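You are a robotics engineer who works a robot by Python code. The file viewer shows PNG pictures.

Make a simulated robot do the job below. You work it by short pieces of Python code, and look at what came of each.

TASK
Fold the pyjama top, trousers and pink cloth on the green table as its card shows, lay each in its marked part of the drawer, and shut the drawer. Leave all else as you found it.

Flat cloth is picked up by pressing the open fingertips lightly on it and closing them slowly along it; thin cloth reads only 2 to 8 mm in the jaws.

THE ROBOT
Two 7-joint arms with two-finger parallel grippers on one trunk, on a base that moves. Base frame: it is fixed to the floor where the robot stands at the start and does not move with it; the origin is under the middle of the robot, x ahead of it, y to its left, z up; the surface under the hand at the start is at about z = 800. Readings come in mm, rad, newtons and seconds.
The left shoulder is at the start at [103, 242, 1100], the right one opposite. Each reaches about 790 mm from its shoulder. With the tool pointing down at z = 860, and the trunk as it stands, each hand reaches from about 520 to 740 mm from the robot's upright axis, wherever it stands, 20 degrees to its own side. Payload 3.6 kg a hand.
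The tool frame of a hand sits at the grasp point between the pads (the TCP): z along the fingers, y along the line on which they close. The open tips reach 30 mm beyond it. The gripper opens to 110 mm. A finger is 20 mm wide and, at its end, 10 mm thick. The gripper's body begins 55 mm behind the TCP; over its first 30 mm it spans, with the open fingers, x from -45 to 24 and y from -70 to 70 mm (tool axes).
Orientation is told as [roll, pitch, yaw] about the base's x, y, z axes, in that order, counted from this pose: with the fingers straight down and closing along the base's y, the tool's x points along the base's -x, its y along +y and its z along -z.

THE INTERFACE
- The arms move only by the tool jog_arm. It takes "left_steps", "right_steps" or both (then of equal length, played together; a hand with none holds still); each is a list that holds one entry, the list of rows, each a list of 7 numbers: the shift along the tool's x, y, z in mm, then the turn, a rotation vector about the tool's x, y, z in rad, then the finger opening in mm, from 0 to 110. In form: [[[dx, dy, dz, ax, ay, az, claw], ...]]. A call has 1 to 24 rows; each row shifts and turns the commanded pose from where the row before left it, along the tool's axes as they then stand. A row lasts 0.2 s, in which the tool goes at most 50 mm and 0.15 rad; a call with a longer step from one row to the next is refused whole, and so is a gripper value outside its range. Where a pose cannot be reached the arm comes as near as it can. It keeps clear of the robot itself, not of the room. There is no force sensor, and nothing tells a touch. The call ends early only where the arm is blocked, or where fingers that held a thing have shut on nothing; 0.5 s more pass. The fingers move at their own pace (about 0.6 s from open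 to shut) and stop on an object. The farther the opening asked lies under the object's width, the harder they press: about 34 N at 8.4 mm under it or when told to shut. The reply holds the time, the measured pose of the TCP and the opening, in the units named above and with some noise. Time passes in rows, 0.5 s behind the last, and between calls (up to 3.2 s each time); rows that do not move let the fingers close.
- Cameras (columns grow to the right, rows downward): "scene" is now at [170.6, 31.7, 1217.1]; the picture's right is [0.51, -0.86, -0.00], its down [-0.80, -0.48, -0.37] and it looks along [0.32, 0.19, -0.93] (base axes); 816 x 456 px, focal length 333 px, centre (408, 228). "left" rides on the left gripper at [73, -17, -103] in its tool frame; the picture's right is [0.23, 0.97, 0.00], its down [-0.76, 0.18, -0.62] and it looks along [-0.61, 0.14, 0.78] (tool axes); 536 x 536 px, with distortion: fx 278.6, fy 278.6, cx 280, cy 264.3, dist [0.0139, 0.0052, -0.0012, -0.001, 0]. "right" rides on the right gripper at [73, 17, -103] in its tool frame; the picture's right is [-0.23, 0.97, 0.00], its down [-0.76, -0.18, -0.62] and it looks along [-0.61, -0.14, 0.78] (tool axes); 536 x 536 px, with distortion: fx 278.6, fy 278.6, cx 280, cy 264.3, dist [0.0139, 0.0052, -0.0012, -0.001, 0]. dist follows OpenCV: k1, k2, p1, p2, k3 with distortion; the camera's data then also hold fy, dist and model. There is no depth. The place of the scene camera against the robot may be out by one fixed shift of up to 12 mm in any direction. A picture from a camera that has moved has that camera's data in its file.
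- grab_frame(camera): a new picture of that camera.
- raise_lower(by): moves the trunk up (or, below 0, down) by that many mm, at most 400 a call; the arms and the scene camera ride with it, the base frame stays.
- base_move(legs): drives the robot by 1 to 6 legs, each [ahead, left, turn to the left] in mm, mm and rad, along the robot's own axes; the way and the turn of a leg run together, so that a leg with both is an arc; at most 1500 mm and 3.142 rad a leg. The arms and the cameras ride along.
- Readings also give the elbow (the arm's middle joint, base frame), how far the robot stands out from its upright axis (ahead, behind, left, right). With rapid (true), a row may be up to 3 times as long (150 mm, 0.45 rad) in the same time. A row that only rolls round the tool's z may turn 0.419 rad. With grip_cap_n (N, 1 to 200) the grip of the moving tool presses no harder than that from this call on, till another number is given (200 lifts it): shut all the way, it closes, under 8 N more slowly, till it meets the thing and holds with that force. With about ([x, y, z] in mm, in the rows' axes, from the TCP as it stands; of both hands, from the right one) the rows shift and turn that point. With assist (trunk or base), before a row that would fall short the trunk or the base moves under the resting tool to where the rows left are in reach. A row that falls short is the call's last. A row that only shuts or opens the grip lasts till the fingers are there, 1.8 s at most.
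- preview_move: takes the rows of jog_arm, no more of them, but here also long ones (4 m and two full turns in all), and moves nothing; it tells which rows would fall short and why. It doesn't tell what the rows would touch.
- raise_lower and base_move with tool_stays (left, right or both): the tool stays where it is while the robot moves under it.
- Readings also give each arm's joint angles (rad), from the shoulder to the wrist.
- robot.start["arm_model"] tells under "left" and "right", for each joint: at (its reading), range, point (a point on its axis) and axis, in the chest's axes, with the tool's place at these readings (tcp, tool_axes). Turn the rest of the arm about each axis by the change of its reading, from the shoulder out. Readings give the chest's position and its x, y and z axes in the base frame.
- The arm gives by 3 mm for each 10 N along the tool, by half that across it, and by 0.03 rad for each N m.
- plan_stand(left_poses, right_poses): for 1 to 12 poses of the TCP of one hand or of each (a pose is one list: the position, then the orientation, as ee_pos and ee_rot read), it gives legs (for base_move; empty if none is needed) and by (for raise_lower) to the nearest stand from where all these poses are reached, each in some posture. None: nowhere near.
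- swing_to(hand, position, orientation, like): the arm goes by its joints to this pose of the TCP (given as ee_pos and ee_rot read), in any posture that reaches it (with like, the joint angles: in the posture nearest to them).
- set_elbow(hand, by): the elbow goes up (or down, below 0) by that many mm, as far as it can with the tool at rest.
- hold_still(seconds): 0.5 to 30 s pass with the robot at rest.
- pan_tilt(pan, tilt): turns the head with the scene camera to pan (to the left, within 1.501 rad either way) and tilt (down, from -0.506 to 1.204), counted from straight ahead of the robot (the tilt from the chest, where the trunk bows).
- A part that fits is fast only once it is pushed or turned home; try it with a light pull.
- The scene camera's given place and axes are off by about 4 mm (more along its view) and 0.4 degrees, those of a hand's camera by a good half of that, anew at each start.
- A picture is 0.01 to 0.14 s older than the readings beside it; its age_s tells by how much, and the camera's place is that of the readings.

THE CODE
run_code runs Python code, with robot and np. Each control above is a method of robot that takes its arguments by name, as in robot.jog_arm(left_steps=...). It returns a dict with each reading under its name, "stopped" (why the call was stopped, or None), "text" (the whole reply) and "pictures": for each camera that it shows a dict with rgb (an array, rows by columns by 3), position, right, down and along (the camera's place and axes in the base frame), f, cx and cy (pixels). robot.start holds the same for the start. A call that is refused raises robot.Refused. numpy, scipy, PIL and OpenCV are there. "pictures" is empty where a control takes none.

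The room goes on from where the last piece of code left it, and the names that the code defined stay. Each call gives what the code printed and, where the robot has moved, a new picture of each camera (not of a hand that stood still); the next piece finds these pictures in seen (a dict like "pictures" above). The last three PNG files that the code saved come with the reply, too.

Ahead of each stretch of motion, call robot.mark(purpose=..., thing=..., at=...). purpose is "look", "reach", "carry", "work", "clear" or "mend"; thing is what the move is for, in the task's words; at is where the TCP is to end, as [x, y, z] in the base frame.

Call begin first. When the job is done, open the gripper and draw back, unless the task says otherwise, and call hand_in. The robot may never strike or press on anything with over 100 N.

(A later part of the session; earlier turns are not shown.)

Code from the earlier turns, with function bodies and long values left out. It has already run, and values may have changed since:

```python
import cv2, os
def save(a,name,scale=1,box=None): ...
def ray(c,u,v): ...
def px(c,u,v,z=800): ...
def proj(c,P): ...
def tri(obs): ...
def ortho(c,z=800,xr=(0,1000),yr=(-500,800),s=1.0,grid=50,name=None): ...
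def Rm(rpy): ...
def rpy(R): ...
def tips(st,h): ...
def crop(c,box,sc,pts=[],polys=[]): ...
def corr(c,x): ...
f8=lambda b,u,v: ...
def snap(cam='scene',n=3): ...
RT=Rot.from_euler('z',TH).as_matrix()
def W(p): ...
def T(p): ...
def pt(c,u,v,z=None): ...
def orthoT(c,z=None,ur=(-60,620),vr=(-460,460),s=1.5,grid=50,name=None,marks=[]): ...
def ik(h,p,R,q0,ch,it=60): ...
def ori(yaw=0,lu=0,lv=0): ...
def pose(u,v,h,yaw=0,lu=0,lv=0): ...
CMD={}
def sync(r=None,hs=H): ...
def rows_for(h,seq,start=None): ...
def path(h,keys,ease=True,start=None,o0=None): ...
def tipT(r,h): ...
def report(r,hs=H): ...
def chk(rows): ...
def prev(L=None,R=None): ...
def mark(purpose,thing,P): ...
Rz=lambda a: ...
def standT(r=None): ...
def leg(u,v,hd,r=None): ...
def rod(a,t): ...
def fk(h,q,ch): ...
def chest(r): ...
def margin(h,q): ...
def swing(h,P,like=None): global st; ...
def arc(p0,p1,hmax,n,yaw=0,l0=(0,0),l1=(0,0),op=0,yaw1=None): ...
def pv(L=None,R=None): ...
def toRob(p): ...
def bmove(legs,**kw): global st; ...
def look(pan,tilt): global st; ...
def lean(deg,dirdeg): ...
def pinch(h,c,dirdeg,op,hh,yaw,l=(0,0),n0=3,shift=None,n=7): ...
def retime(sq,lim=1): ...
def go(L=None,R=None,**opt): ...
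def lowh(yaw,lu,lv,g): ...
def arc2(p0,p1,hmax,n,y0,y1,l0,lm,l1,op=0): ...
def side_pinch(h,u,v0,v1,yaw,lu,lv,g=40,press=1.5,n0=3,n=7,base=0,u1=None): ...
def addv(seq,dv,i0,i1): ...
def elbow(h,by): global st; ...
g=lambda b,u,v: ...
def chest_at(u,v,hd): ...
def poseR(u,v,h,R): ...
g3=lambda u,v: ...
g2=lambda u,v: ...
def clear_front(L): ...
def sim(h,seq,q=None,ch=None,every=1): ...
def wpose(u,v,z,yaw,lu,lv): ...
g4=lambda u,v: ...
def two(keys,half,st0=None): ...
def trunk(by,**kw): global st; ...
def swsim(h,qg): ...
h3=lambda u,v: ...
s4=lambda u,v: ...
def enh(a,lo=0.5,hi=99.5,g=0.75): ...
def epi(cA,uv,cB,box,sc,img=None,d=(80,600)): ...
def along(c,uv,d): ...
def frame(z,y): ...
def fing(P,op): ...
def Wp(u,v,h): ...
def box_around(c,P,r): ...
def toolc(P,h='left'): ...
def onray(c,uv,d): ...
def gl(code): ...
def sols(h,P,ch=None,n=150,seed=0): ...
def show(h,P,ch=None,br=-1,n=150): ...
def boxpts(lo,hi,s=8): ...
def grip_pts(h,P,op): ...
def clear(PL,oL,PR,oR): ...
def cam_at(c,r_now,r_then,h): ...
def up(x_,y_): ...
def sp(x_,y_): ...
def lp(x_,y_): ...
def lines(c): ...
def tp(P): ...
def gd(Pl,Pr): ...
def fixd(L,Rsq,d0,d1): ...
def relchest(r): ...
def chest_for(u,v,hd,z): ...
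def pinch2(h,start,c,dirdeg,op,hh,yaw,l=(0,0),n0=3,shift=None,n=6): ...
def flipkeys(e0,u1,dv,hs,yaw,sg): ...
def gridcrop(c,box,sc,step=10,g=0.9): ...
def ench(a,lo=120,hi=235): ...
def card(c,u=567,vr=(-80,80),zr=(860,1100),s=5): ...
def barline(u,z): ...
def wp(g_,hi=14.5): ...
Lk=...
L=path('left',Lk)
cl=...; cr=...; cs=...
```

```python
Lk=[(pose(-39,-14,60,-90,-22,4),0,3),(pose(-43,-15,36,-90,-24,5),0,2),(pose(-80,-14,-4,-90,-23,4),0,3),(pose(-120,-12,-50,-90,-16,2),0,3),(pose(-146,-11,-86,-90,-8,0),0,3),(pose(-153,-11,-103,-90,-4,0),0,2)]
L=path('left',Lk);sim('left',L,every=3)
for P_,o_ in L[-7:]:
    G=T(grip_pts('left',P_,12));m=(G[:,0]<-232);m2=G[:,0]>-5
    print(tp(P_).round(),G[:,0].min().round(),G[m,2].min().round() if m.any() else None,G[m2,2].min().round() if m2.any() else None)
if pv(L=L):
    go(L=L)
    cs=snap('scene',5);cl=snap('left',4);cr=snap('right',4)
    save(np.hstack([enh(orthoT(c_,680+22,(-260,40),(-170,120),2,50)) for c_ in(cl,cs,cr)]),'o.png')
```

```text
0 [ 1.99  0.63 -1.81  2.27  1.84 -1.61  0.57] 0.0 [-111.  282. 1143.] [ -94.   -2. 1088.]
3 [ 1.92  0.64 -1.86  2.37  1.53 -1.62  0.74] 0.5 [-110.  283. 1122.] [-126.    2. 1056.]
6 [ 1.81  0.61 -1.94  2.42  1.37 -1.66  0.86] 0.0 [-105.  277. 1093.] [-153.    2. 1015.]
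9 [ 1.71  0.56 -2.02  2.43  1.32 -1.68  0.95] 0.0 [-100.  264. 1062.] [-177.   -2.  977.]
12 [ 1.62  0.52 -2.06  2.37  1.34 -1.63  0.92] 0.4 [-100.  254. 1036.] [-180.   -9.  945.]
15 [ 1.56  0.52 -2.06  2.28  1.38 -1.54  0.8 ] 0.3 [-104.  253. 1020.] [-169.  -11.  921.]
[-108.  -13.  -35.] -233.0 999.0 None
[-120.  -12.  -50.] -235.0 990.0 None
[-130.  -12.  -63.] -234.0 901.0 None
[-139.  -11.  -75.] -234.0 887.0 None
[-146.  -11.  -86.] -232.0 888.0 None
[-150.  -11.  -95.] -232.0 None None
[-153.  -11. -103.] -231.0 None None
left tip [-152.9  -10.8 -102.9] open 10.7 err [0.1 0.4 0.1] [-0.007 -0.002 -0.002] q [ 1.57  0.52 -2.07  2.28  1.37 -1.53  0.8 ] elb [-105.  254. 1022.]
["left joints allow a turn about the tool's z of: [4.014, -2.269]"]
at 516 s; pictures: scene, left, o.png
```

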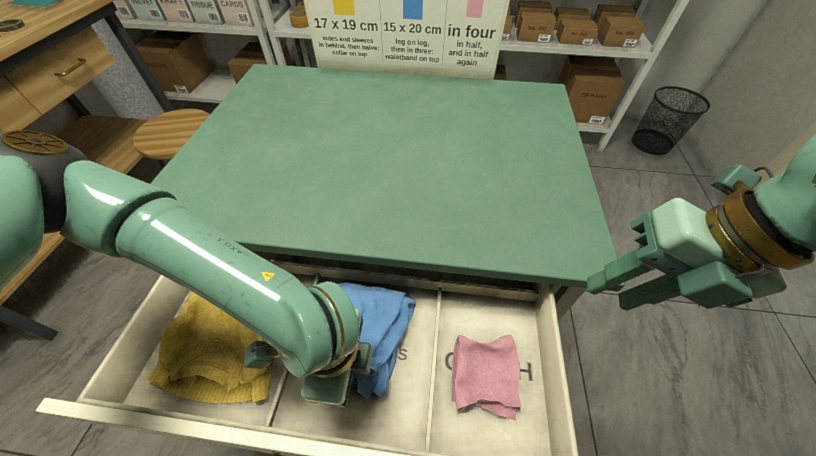

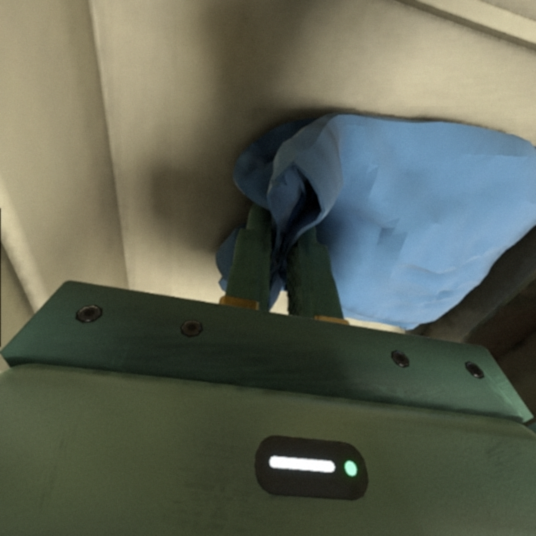

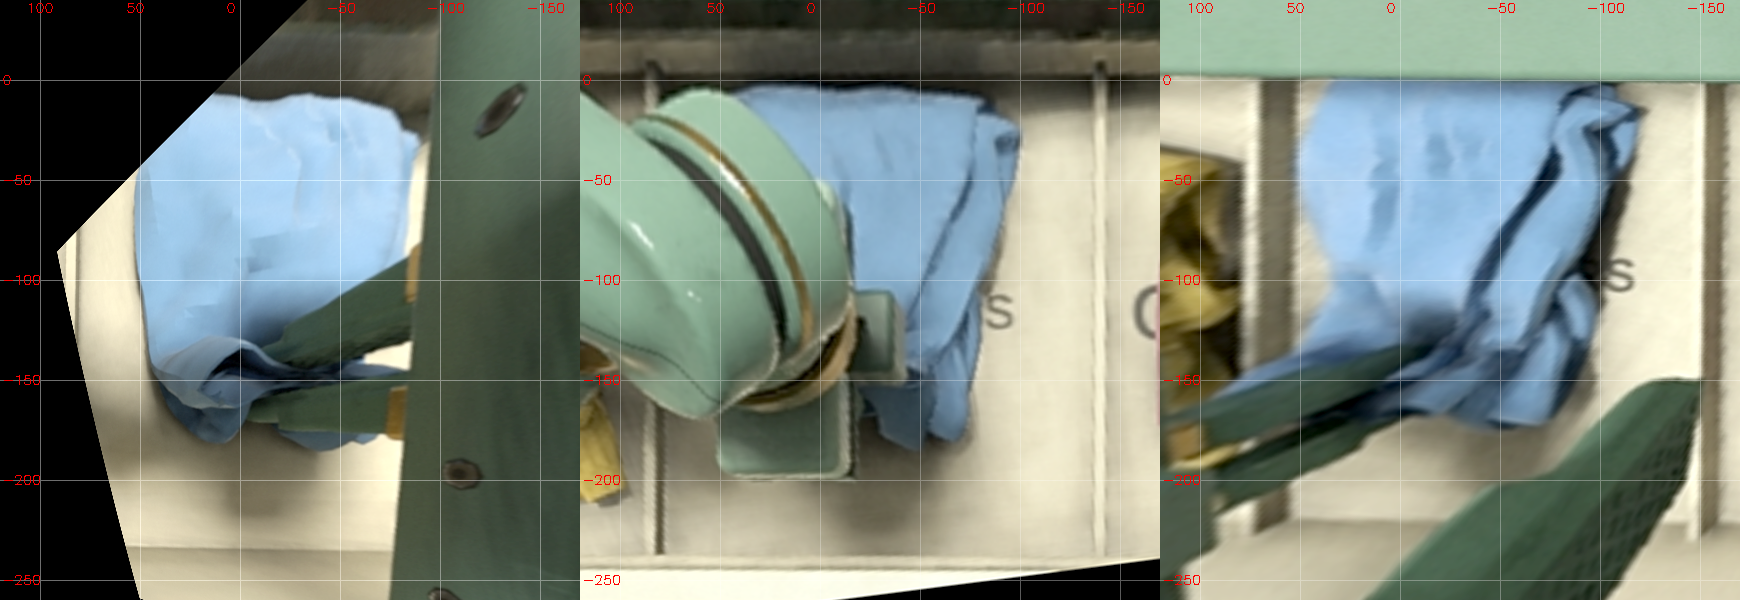

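```python
F=-124
Lk=[(pose(-161,-12,F+18,-90,-4,0),0,2),(pose(-163,-12,F+19,-90,-3,0),14,1),(pose(-178,-12,F+22,-90,-1,0),44,3),(pose(-186,-10,F+48,-90,-1,0),36,2),(pose(-202,-6,F+52,-90,-1,0),20,2),(pose(-209,-6,F+38,-90,0,0),14,2),(pose(-208,-6,F+70,-90,0,0),14,2),(pose(-170,30,F+150,-90,-2,6),20,3),(pose(-120,130,F+200,-90,-4,16),20,4)]
L=path('left',Lk)
mn=[]
for P_,o_ in L:
    G=T(grip_pts('left',P_,o_));m=(G[:,0]<-234);mn.append(G[m,2].min().round() if m.any() else None)
print(mn)
if pv(L=L) and pv(L=L[:12]):
    mark('clear','trousers',Lk[-1][0]);go(L=L)
    cs=snap('scene',8);cl=snap('left',4);cr=snap('right',4)
    save(np.hstack([enh(orthoT(c_,680+25,(-260,40),(-170,120),3,50)) for c_ in(cl,cs)]),'o.png')
```

```text
[np.float64(786.0), np.float64(778.0), np.float64(780.0), np.float64(782.0), np.float64(783.0), np.float64(786.0), np.float64(798.0), np.float64(812.0), np.float64(815.0), np.float64(816.0), np.float64(809.0), np.float64(803.0), np.float64(814.0), np.float64(835.0), np.float64(859.0), np.float64(887.0), np.float64(910.0), None, None, None, None]
left hand would fall short: row 15, 16, 17, 18, 19, 20, 21 (row 15: joint 4 at its end (1 is at the shoulder); short by 18.0 mm and 0.017 rad; another posture of the arm reaches the last pose; with assist the robot looks for a place from which the rows are in reach)
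at 516 s; pictures: scene
```

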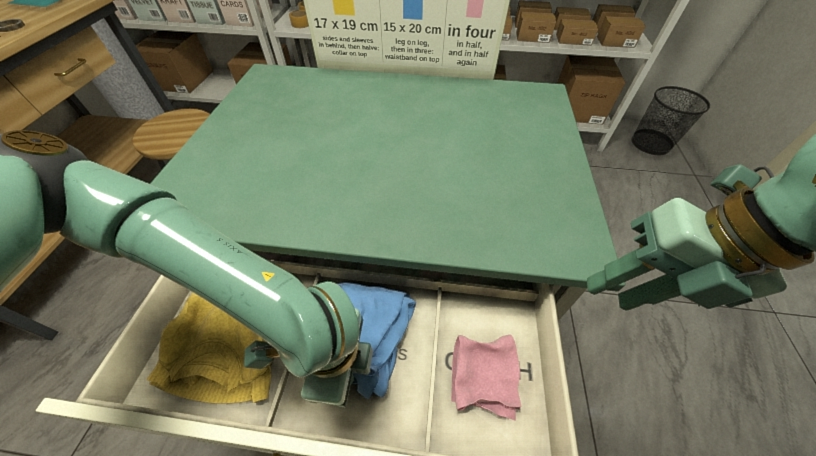

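```python
Lk=[(pose(-161,-12,F+19,-90,-3,0),0,2),(pose(-163,-12,F+20,-90,-2,0),14,1),(pose(-178,-12,F+22,-90,0,0),44,3),(pose(-186,-10,F+48,-90,2,0),36,2),(pose(-202,-6,F+52,-90,4,0),20,2),(pose(-209,-6,F+38,-90,4,0),14,2),(pose(-205,-6,F+72,-90,8,0),14,2),(pose(-150,20,F+150,-90,10,6),20,3),(pose(-75,130,F+200,-90,8,18),20,4)]
L=path('left',Lk)
if pv(L=L):
    mark('clear','trousers',Lk[-1][0]);go(L=L)
    cs=snap('scene',8);cl=snap('left',4);cr=snap('right',4)
    save(np.hstack([enh(orthoT(c_,680+25,(-260,40),(-170,120),3,50)) for c_ in(cl,cs)]),'o.png')
```

```text
left tip [-74.6 130.8  75.7] open 20.0 err [ 0.5  0.8 -0.3] [0.002 0.004 0.002] q [ 1.91  1.23 -1.74  2.13  2.35 -1.6  -0.24] elb [-246.  405. 1110.]
["left joints allow a turn about the tool's z of: [2.967, -3.491]"]
at 521 s; pictures: scene, left, o.png
```

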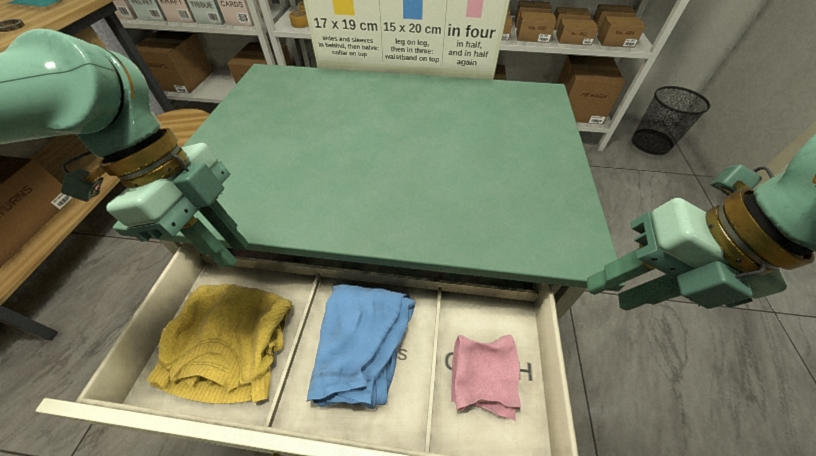

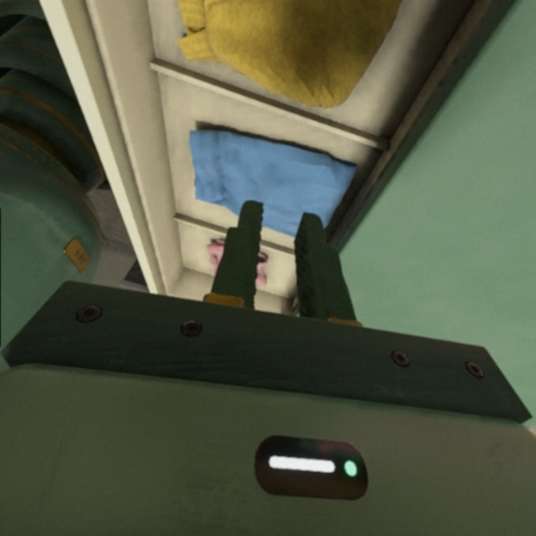

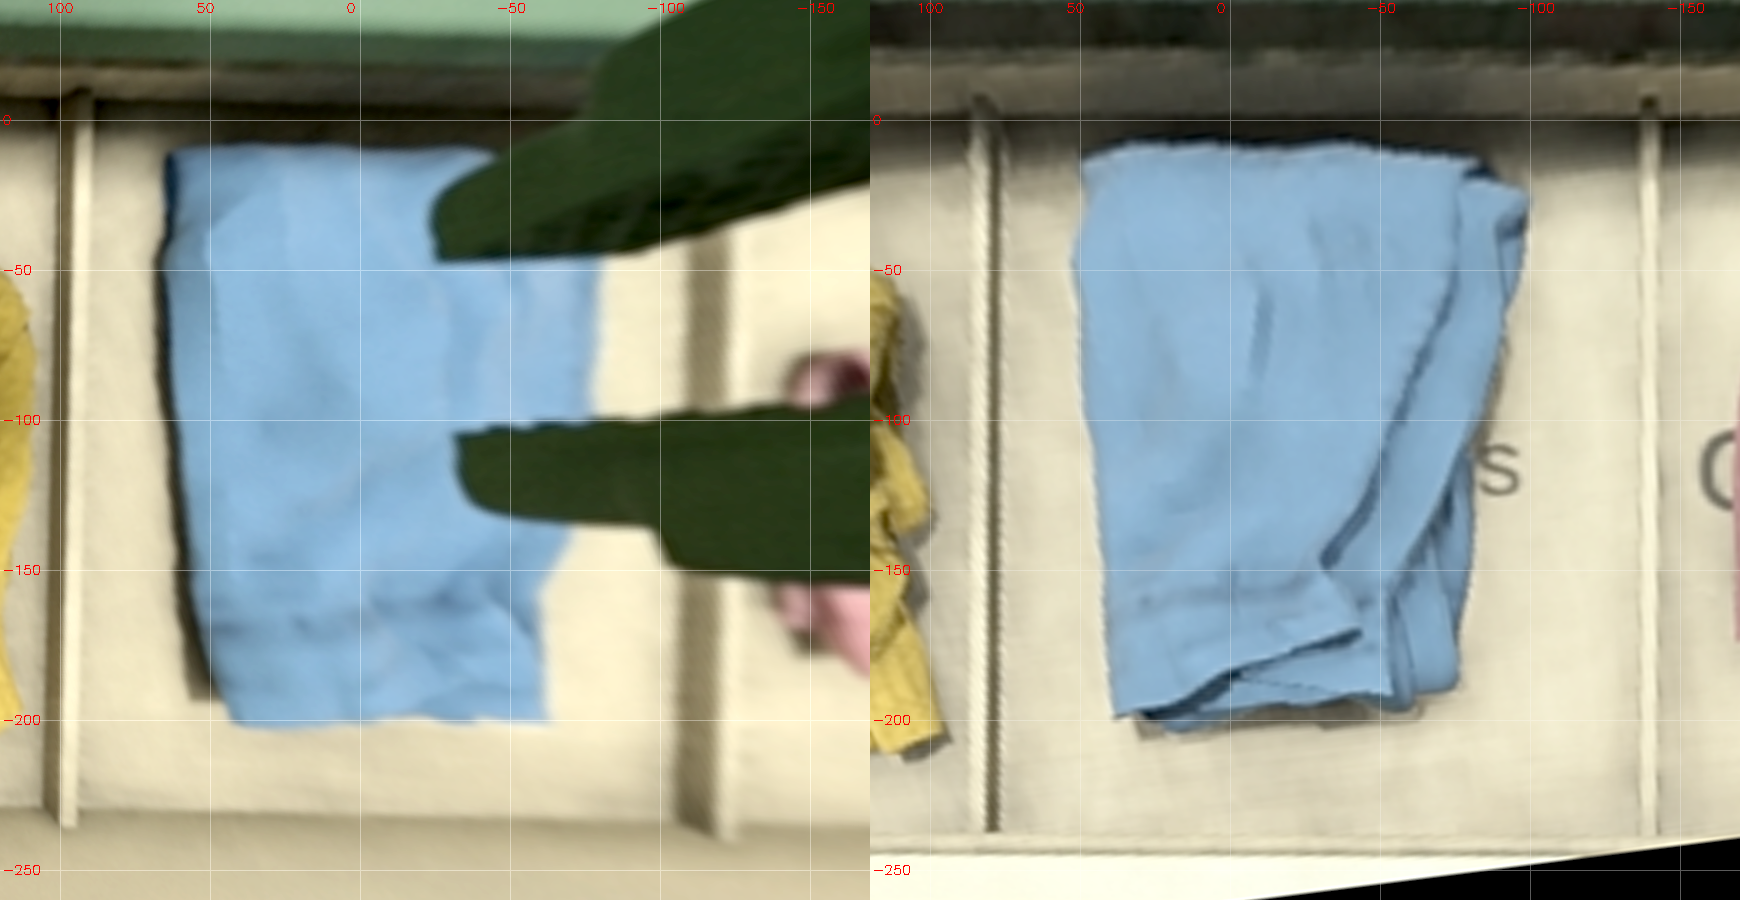

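```python
save(enh(crop(cs,(130,260,560,440),4),g=0.9),'s.png')
orthoT(cs,680+22,(-260,30),(-340,340),2.3,50,'a.png')
ch_=chest_for(-480,-120,0,1262)
keys=[(pose(-215,110,110,-90,4,4),8,5),(pose(-288,92,5,-90,-4,0),0,4),(pose(-291,90,-57,-90,-10,0),0,3),(pose(-262,90,-58,-90,-12,0),0,3),(pose(-140,90,-60,-90,-21,0),0,6),(pose(-30,90,-62,-90,-33,0),0,6),(pose(9,90,-62,-90,-34,0),0,5)]
p_,R_=CMD['left']
L=path('left',keys,start=(p_+[0,0,158],R_))
sim('left',L,q=[1.9,1.2,-1.7,2.0,2.3,-1.6,-.2],ch=ch_,every=3)
```

```text
0 [ 1.74  1.14 -1.79  2.07  2.25 -1.54 -0.25] 0.3 [-274.  394. 1267.] [ -80.  183. 1224.]
3 [ 1.6   1.15 -1.93  2.38  1.78 -1.44  0.09] 0.1 [-279.  396. 1241.] [-173.  140. 1157.]
6 [ 1.31  1.03 -2.09  2.49  1.2  -1.46  0.49] 0.3 [-263.  376. 1185.] [-261.  107. 1080.]
9 [ 1.04  0.89 -2.17  2.35  0.78 -1.49  0.7 ] 0.0 [-264.  349. 1123.] [-313.   91. 1002.]
12 [ 0.94  0.84 -2.18  2.23  0.6  -1.45  0.75] 0.0 [-270.  339. 1100.] [-327.   90.  963.]
15 [ 1.    0.83 -2.16  2.18  0.62 -1.4   0.71] 0.2 [-260.  336. 1107.] [-298.   90.  960.]
18 [ 1.07  0.8  -2.12  2.07  0.63 -1.31  0.63] 0.0 [-244.  329. 1117.] [-251.   90.  954.]
21 [ 1.11  0.76 -2.09  1.94  0.61 -1.22  0.57] 0.4 [-229.  319. 1122.] [-206.   90.  946.]
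24 [ 1.13  0.71 -2.06  1.8   0.54 -1.13  0.54] 0.4 [-218.  306. 1121.] [-167.   90.  935.]
27 [ 1.13  0.67 -2.04  1.68  0.48 -1.07  0.54] 0.2 [-210.  295. 1118.] [-140.   90.  926.]
30 [ 1.16  0.64 -2.04  1.61  0.5  -1.    0.49] 0.1 [-203.  286. 1120.] [-118.   90.  925.]
at 521 s; pictures: s.png, a.png
```

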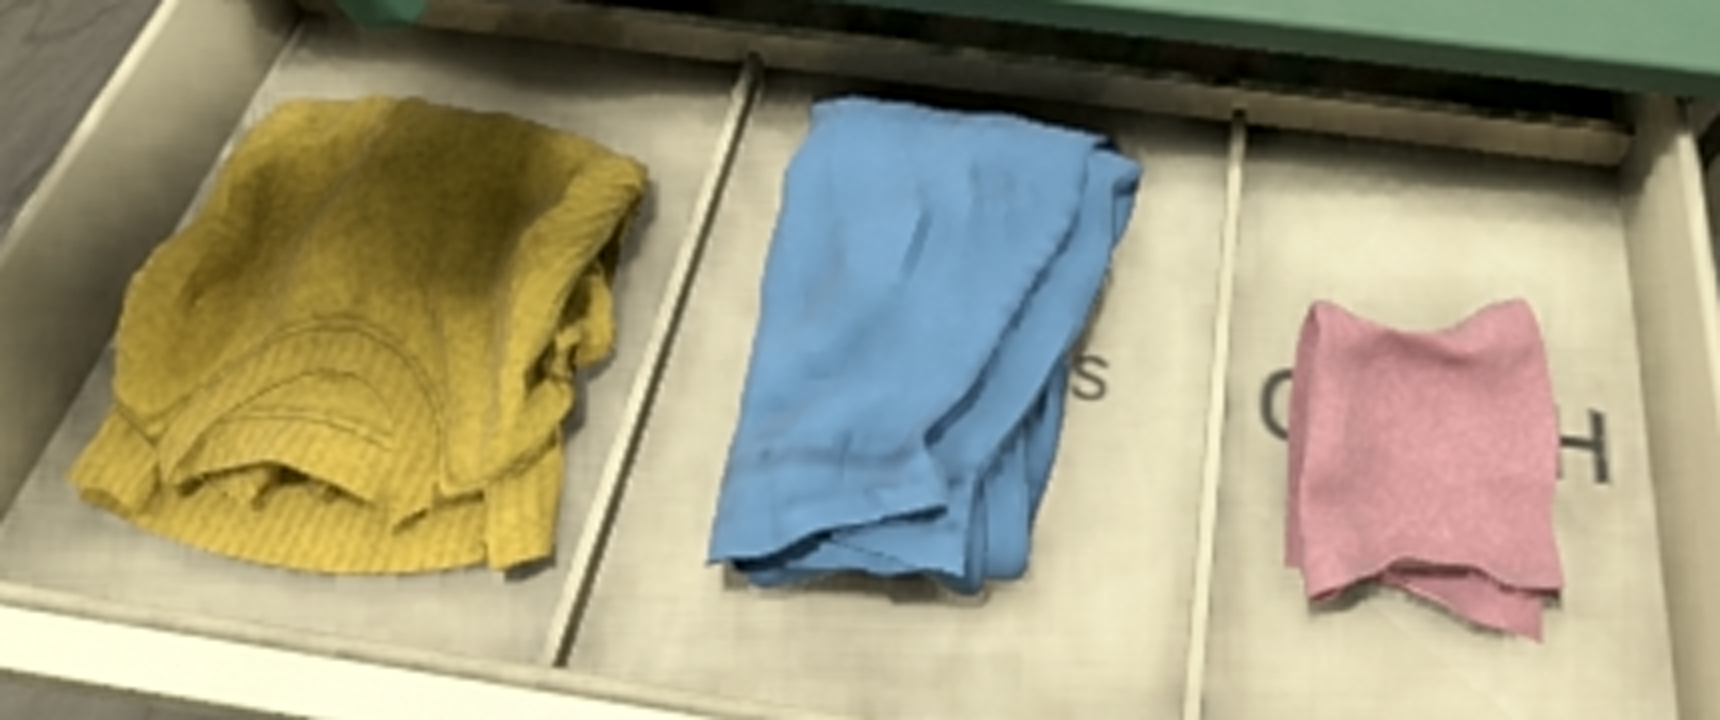

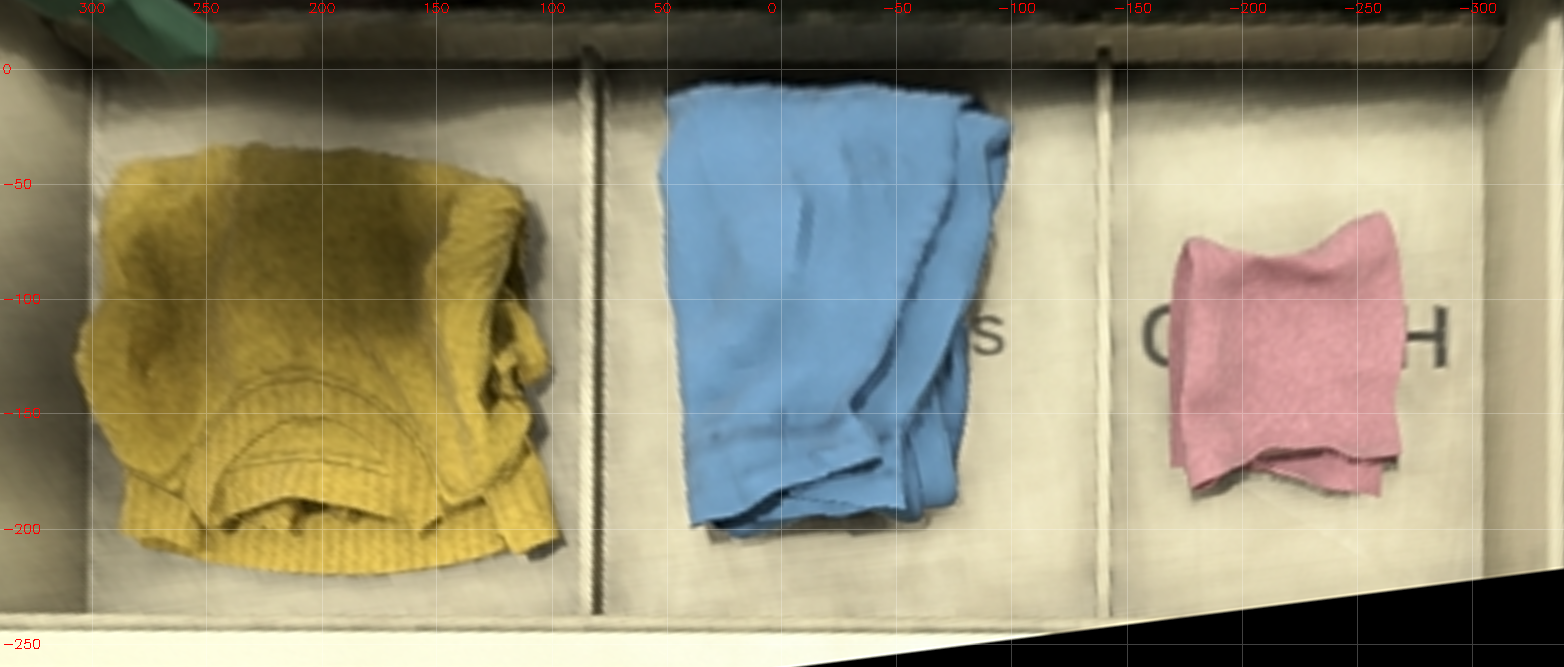

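```python
csA,clA,crA=cs,cl,cr
mark('reach','drawer',pose(-291,90,-57,-90,-10,0))
trunk(160)
cs=snap('scene',8);cl=snap('left',8);cr=snap('right',6)
print([ (T(np.array(c_['position']))-[0,0,680]).round() for c_ in(csA,cs,clA,cl,cr)])
save(np.hstack([enh(orthoT(c_,680+15,(-250,10),(70,340),3.2,25)) for c_ in(cl,csA)]),'o.png')
```

```text
left tip [-74.5 130.9 234.7] open 20.0 err [0. 0. 0.] [0. 0. 0.] q [ 1.45  1.1  -1.36  1.92  2.38 -1.81 -0.2 ] elb [-265.  387. 1233.]
right tip [ -70.5 -326.4  241.6] open 34.8 err [0. 0. 0.] [0. 0. 0.] q [ 1.14  1.05 -0.98  2.1   2.14 -1.76 -1.47] elb [-267. -621. 1188.]
[-446. -121. 1263.] [[ 0.982  0.169 -0.088]
 [-0.17   0.986  0.   ]
 [ 0.087  0.015  0.996]] [-377.0, 386.0] [500.0, 320.0, 580.0, 580.0]
[array([-278., -118.,  558.]), array([-344., -118.,  720.]), array([-75., 242., 305.]), array([-75., 243., 463.]), array([  -7., -403.,  480.])]
at 524 s; pictures: scene, right, left, o.png
```

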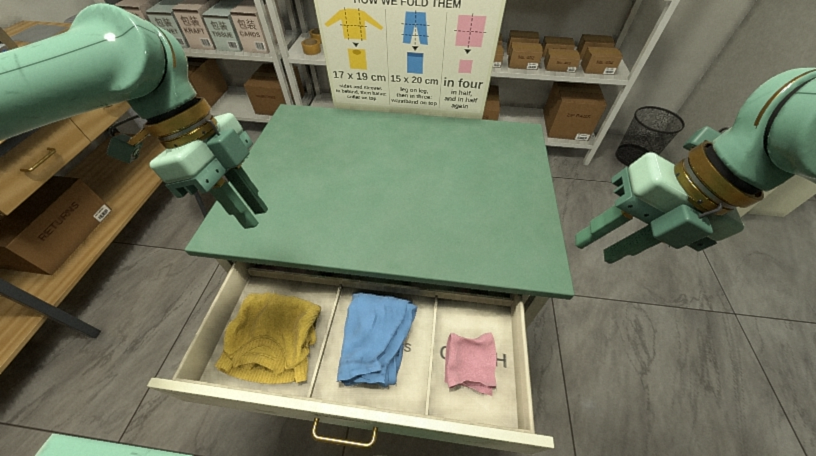

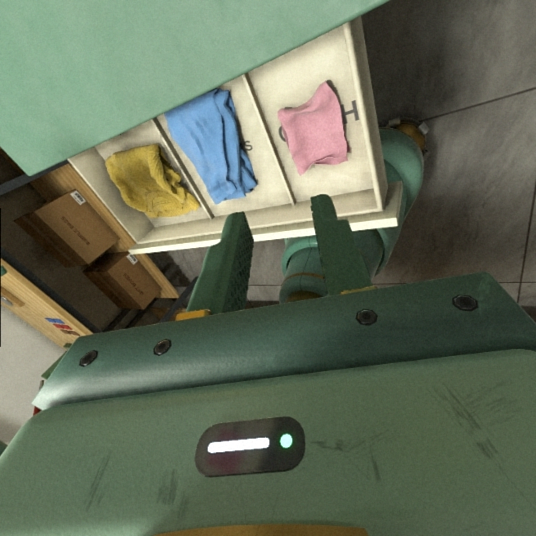

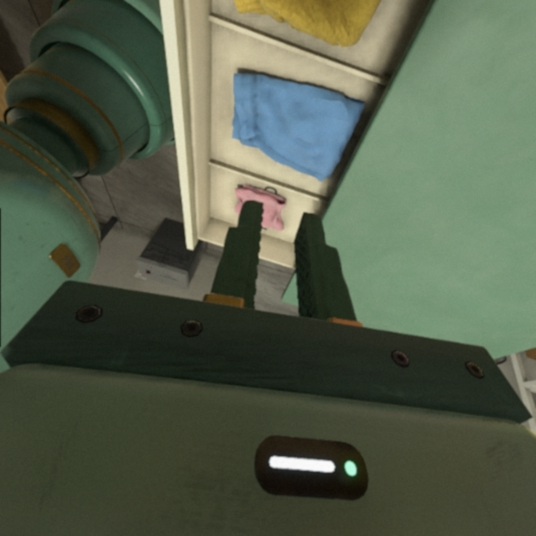

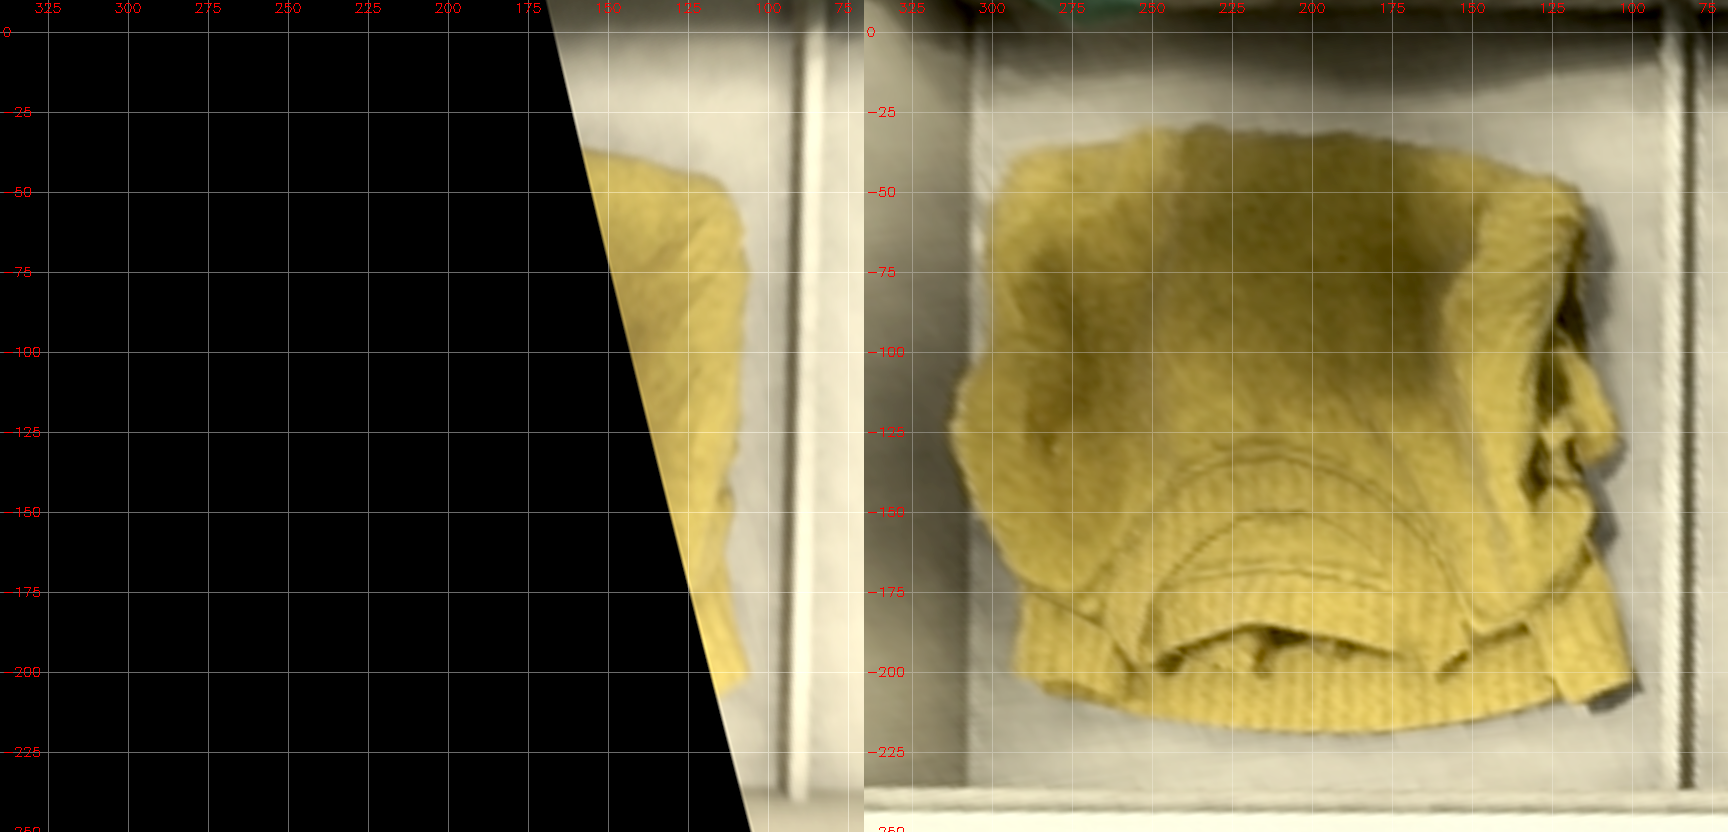

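```python
def ymask(c):
    a_=np.asarray(c['rgb']).astype(float);s_=(np.minimum(a_[...,0],a_[...,1]*1.15)-a_[...,2])/(a_[...,0]+10)
    m=(s_>0.36).astype(np.uint8);m=cv2.morphologyEx(m,cv2.MORPH_CLOSE,np.ones((3,3),np.uint8));return m.astype(np.float32)
us=np.arange(-250,0,2.);vs=np.arange(70,330,2.);zs=np.arange(2,80,3.)
U_,V_,Z_=np.meshgrid(us,vs,zs,indexing='ij');PW=W(np.stack([U_,V_,Z_+680],-1));occ=np.ones(U_.shape,bool)
for c_ in(csA,cs,crA,cr,clA,cl):
    m=ymask(c_);uv=proj(c_,PW);x_=np.round(uv[...,0]).astype(int);y_=np.round(uv[...,1]).astype(int)
    ins=(x_>=0)&(y_>=0)&(x_<m.shape[1])&(y_<m.shape[0]);val=m[np.clip(y_,0,m.shape[0]-1),np.clip(x_,0,m.shape[1]-1)]>0
    occ&=(~ins)|val
for k_ in range(0,len(zs),2):
    o_=occ[:,:,k_]
    if o_.any(): print(zs[k_],'v',vs[o_.any(0)][[0,-1]],'u',us[o_.any(1)][[0,-1]])
save(np.hstack([enh(orthoT(c_,680+z_,(-250,10),(70,340),2.2,25)) for c_,z_ in((cr,15),(cr,40),(csA,40))]),'o.png')
```

```text
2.0 v [112. 316.] u [-212.  -28.]
8.0 v [108. 312.] u [-208.  -28.]
14.0 v [108. 308.] u [-204.  -30.]
20.0 v [110. 304.] u [-200.  -32.]
26.0 v [112. 302.] u [-196.  -36.]
32.0 v [112. 298.] u [-192.  -38.]
38.0 v [114. 294.] u [-190.  -40.]
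44.0 v [118. 290.] u [-186.  -44.]
50.0 v [120. 286.] u [-180.  -46.]
56.0 v [124. 278.] u [-174.  -48.]
62.0 v [126. 262.] u [-170.  -52.]
68.0 v [130. 246.] u [-164.  -54.]
74.0 v [126. 230.] u [-160.  -58.]
at 524 s; pictures: o.png
```

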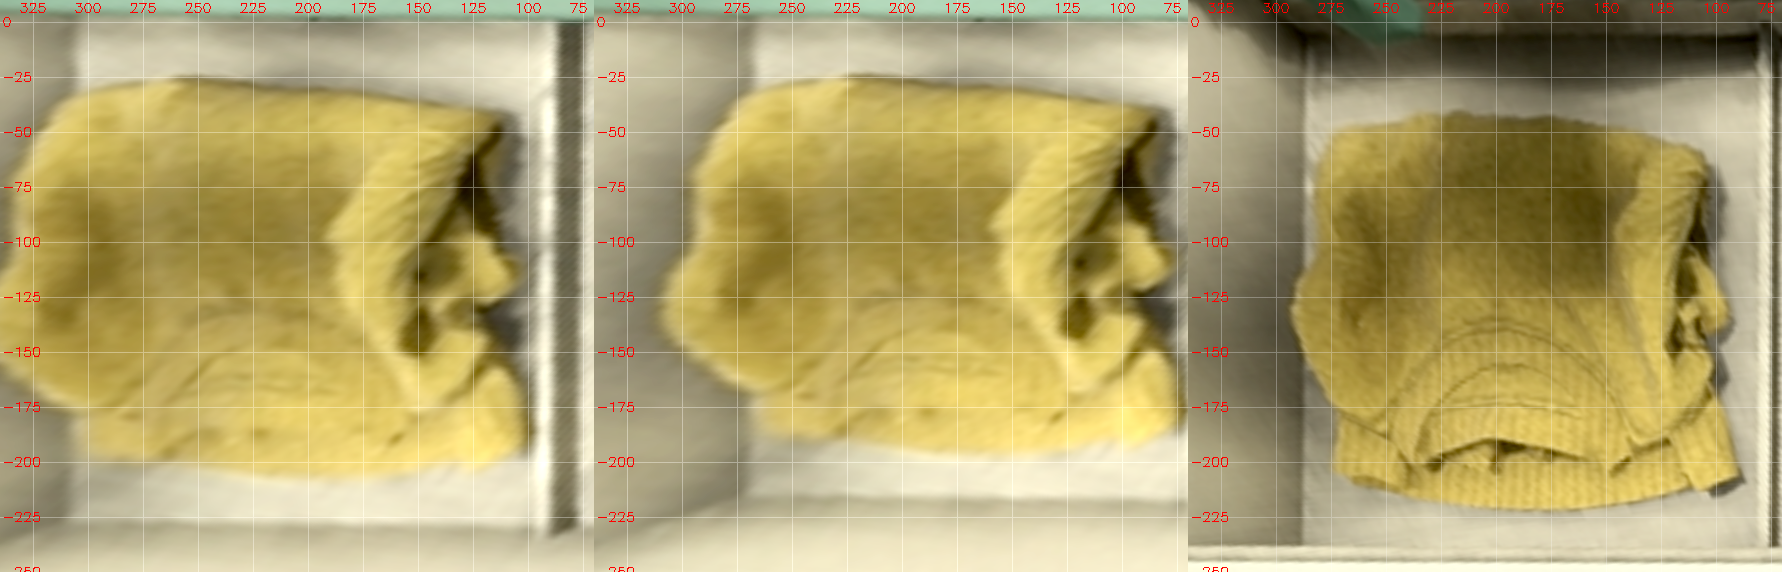

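```python
import inspect
sync()
print(keys)
L=path('left',keys); print(len(L))
print(pv(L=L))
```

```text
[((array([ 38.1963094 , 231.9547306 , 943.85390237]), array([[-0.17117026,  0.98359686, -0.05690309],
       [ 0.98277295,  0.16637054, -0.08048704],
       [-0.06969981, -0.06969981, -0.99513008]])), 8, 5), ((array([-34.47571652, 199.0952351 , 838.92692151]), array([[-1.69182349e-01,  9.83183932e-01,  6.87509179e-02],
       [ 9.85584767e-01,  1.68770229e-01,  1.18015641e-02],
       [-1.54890487e-17,  6.97564737e-02, -9.97564050e-01]])), 0, 4), ((array([-40.16592855, 196.08921925, 776.54423259]), array([[-1.69182349e-01,  9.70611520e-01,  1.71144999e-01],
       [ 9.85584767e-01,  1.66612089e-01,  2.93782066e-02],
       [-3.85576410e-17,  1.73648178e-01, -9.84807753e-01]])), 0, 3), ((array([-12.59705821, 200.82160392, 775.34442802]), array([[-1.69182349e-01,  9.64047375e-01,  2.04914595e-01],
       [ 9.85584767e-01,  1.65485309e-01,  3.51749883e-02],
       [-4.61656692e-17,  2.07911691e-01, -9.78147601e-01]])), 0, 3), ((array([103.19566146, 220.69821421, 772.00741279]), array([[-1.69182349e-01,  9.20122647e-01,  3.53201992e-01],
       [ 9.85584767e-01,  1.57945330e-01,  6.06295315e-02],
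       [-7.95736698e-17,  3.58367950e-01, -9.33580426e-01]])), 0, 6), ((array([206.10240749, 238.36285921, 767.16011704]), array([[-1.69182349e-01,  8.26580936e-01,  5.36787936e-01],
       [ 9.85584767e-01,  1.41888257e-01,  9.21433113e-02],
       [-1.20934159e-16,  5.44639035e-01, -8.38670568e-01]])), 0, 6), ((array([244.10989126, 244.88710309, 766.87112718]), array([[-1.69182349e-01,  8.17086803e-01,  5.51132007e-01],
       [ 9.85584767e-01,  1.40258524e-01,  9.46055690e-02],
       [-1.24165767e-16,  5.59192903e-01, -8.29037573e-01]])), 0, 5)]
32
True
at 524 s; pictures: scene
```

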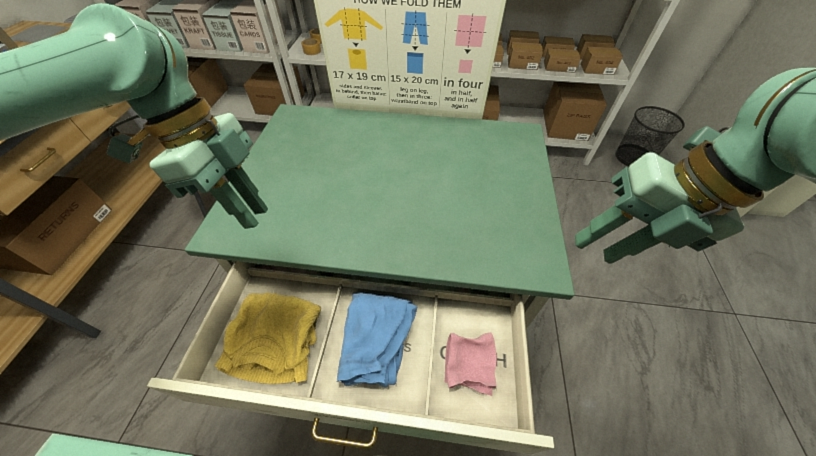

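```python
L=path('left',keys)
mark('reach','drawer',keys[2][0])
r=go(L=L[:12]); print(r['stopped'],tipT(r,'left'))
mark('work','drawer',keys[-1][0])
r=go(L=L[12:]); print(r['stopped'],tipT(r,'left'))
print(r['text'])
c=snap('scene'); cl=snap('left')
save(c['rgb'],'s.png') if False else None
```

```text
left tip [-289.7   90.6  -57.2] open 0.0 err [ 1.2  0.6 -0.2] [ 0.    -0.005  0.003] q [ 0.61  0.94 -1.81  2.24  0.59 -1.5   0.53] elb [-331.  356. 1079.]
["left joints allow a turn about the tool's z of: [4.014, -4.014]"]
None [-289.65084639   90.6337756   -57.21531078]
left tip [  2.7  87.5 -60.9] open 0.0 err [-6.1 -2.3  1.2] [-0.007  0.007 -0.004] q [ 0.91  0.69 -1.69  1.61  0.49 -1.05  0.24] elb [-241.  299. 1085.]
["left joints allow a turn about the tool's z of: [3.84, -4.189]"]
None [  2.72917218  87.46467246 -60.89417172]
time: 530.8
left_ee_pos: [238.5, 241.6, 768.1]
left_ee_rot: [0.586, -0.007, -1.405]
left_opening: 0.0
left_joint angles: [0.911, 0.693, -1.688, 1.609, 0.49, -1.052, 0.244]
left_elbow: [-20.8, 411.0, 1085.1]
right_ee_pos: [251.2, -188.3, 1075.2]
right_ee_rot: [-0.388, -0.019, -3.132]
right_opening: 34.8
right_joint angles: [1.134, 1.054, -0.981, 2.1, 2.143, -1.759, -1.47]
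right_elbow: [107.9, -500.9, 1189.1]
left joints allow a turn about the tool's z of: [3.84, -4.189]
trunk travel left (down, up): [-377.0, 386.0]
robot x, y, heading: [-185.7, -42.3, 0.167]
stands out: [490.0, 320.0, 490.0, 580.0]
chest position: [-155.1, -38.2, 1264.5]
chest axes: [[0.9818, 0.1694, -0.0857], [-0.1699, 0.9855, 0.0004], [0.0845, 0.0142, 0.9963]]
head pan, tilt: [0.12, 0.902]
at 531 s; pictures: scene, left
```

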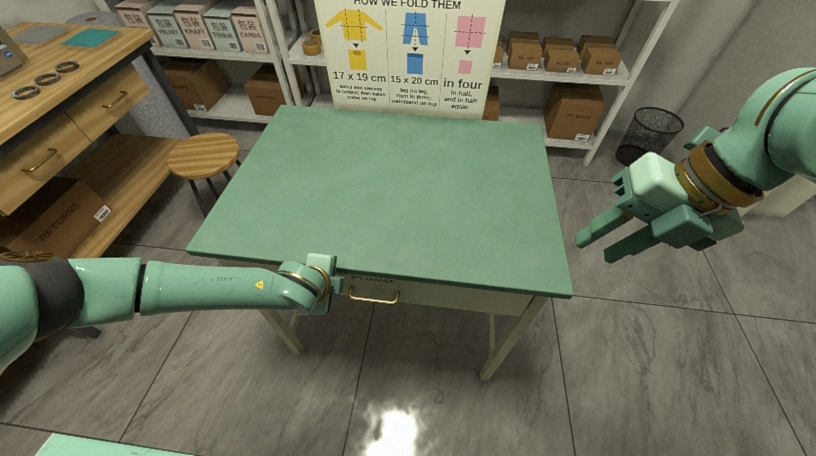

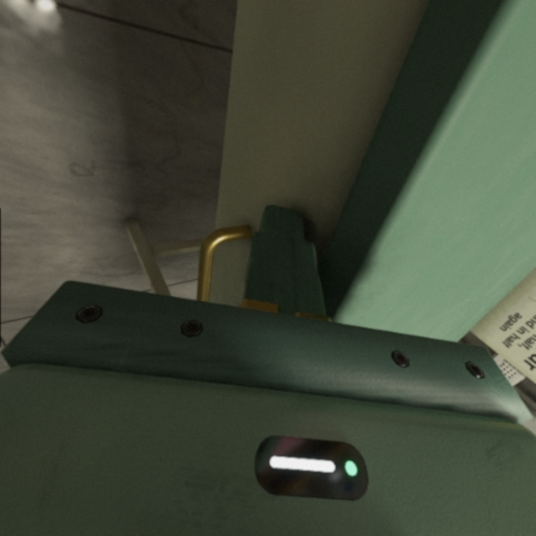

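```python
a=crop(c,(310,250,440,330),7,polys=[barline(-21,705),barline(-28,705)])
b=crop(cl,(150,150,380,340),4,polys=[barline(-21,705),barline(-28,705)])
from PIL import Image
Image.fromarray(a).save('a.png'); Image.fromarray(b).save('b.png')
cr=snap('right'); 
Image.fromarray(crop(cr,(0,0,536,536),2,polys=[barline(-16,705)])).save('c.png')
```

```text
at 531 s; pictures: a.png, b.png, c.png
```

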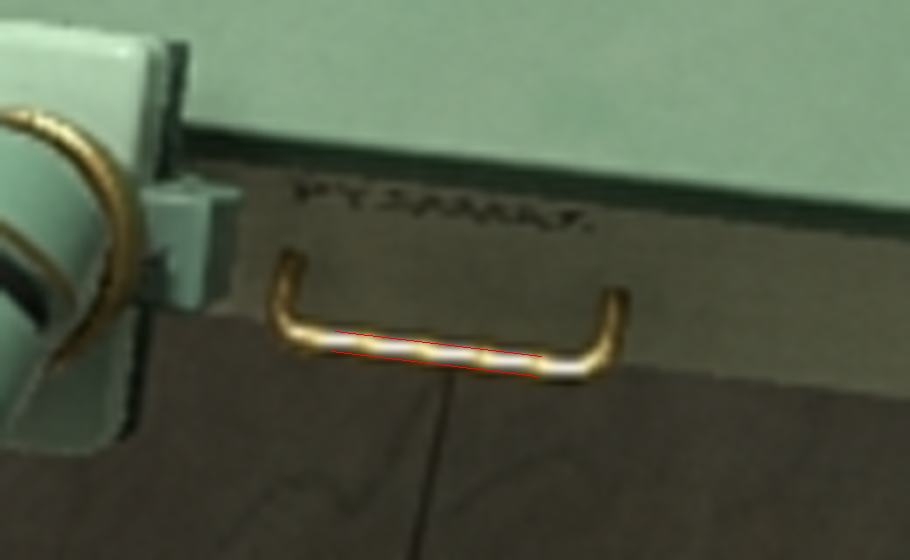

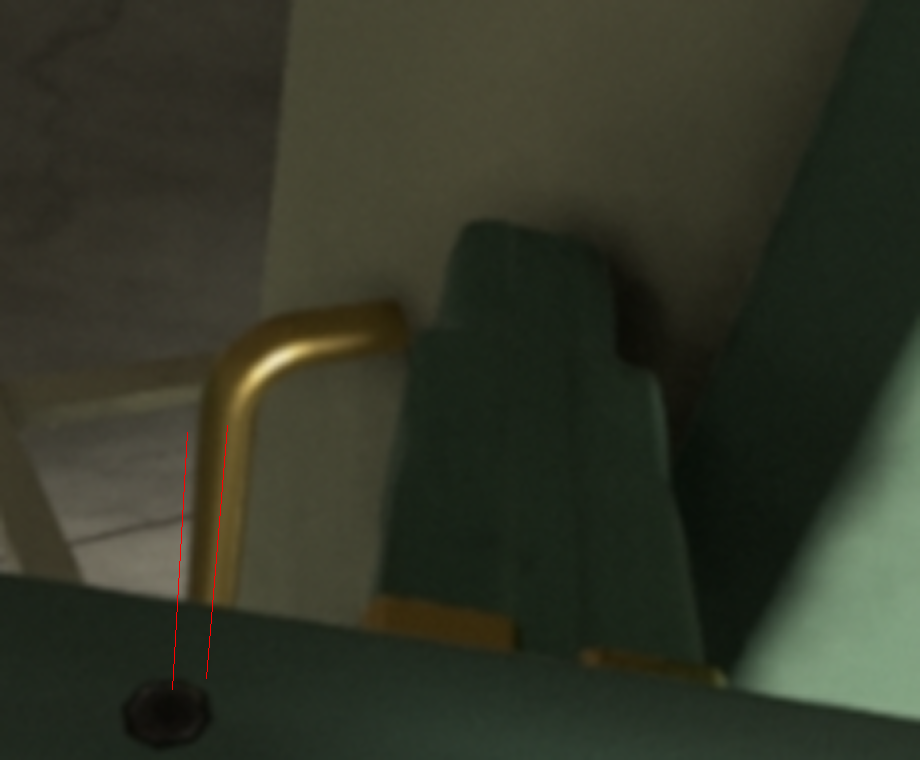

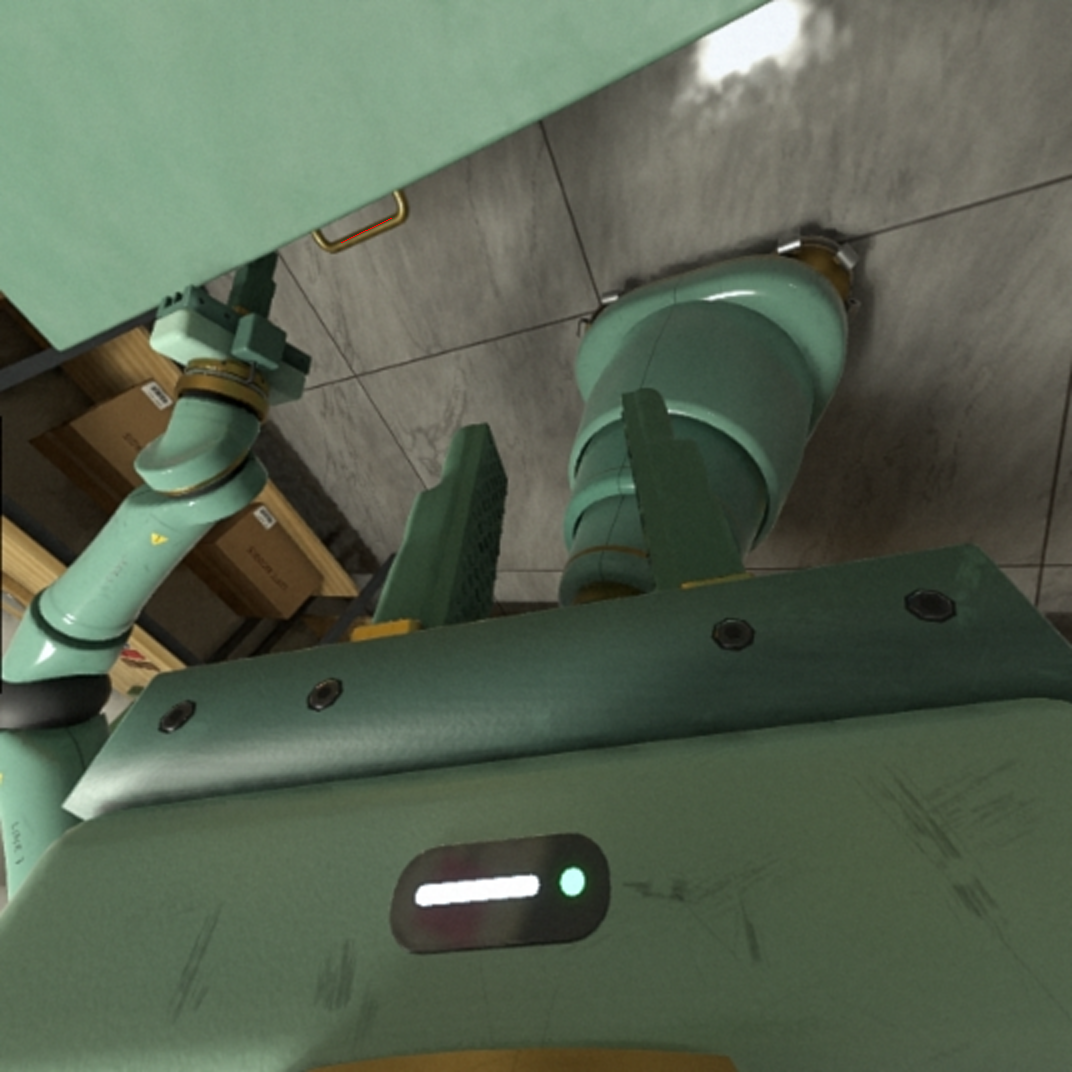

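```python
P=pose(12.5,90,-62,-90,-34,0)
mark('work','drawer',P)
r=go(L=path('left',[(P,0,2)])); print(r['stopped'],tipT(r,'left'))
c2=snap('scene'); cr2=snap('right'); cl2=snap('left')
Image.fromarray(crop(c2,(310,250,440,330),7,polys=[barline(-21,705),barline(-28,705)])).save('a.png')
Image.fromarray(np.hstack([crop(cr,(140,80,220,140),7,polys=[barline(-16,705)]),crop(cr2,(140,80,220,140),7,polys=[barline(-16,705)])])).save('c.png')
```

```text
left tip [  2.7  87.4 -60.9] open 0.0 err [-9.5 -2.3  1.3] [-0.007  0.012 -0.004] q [ 0.92  0.69 -1.69  1.6   0.5  -1.05  0.24] elb [-240.  297. 1085.]
["left joints allow a turn about the tool's z of: [3.84, -4.189]"]
None [  2.70254854  87.44770196 -60.87681184]
at 532 s; pictures: scene, a.png, c.png
```

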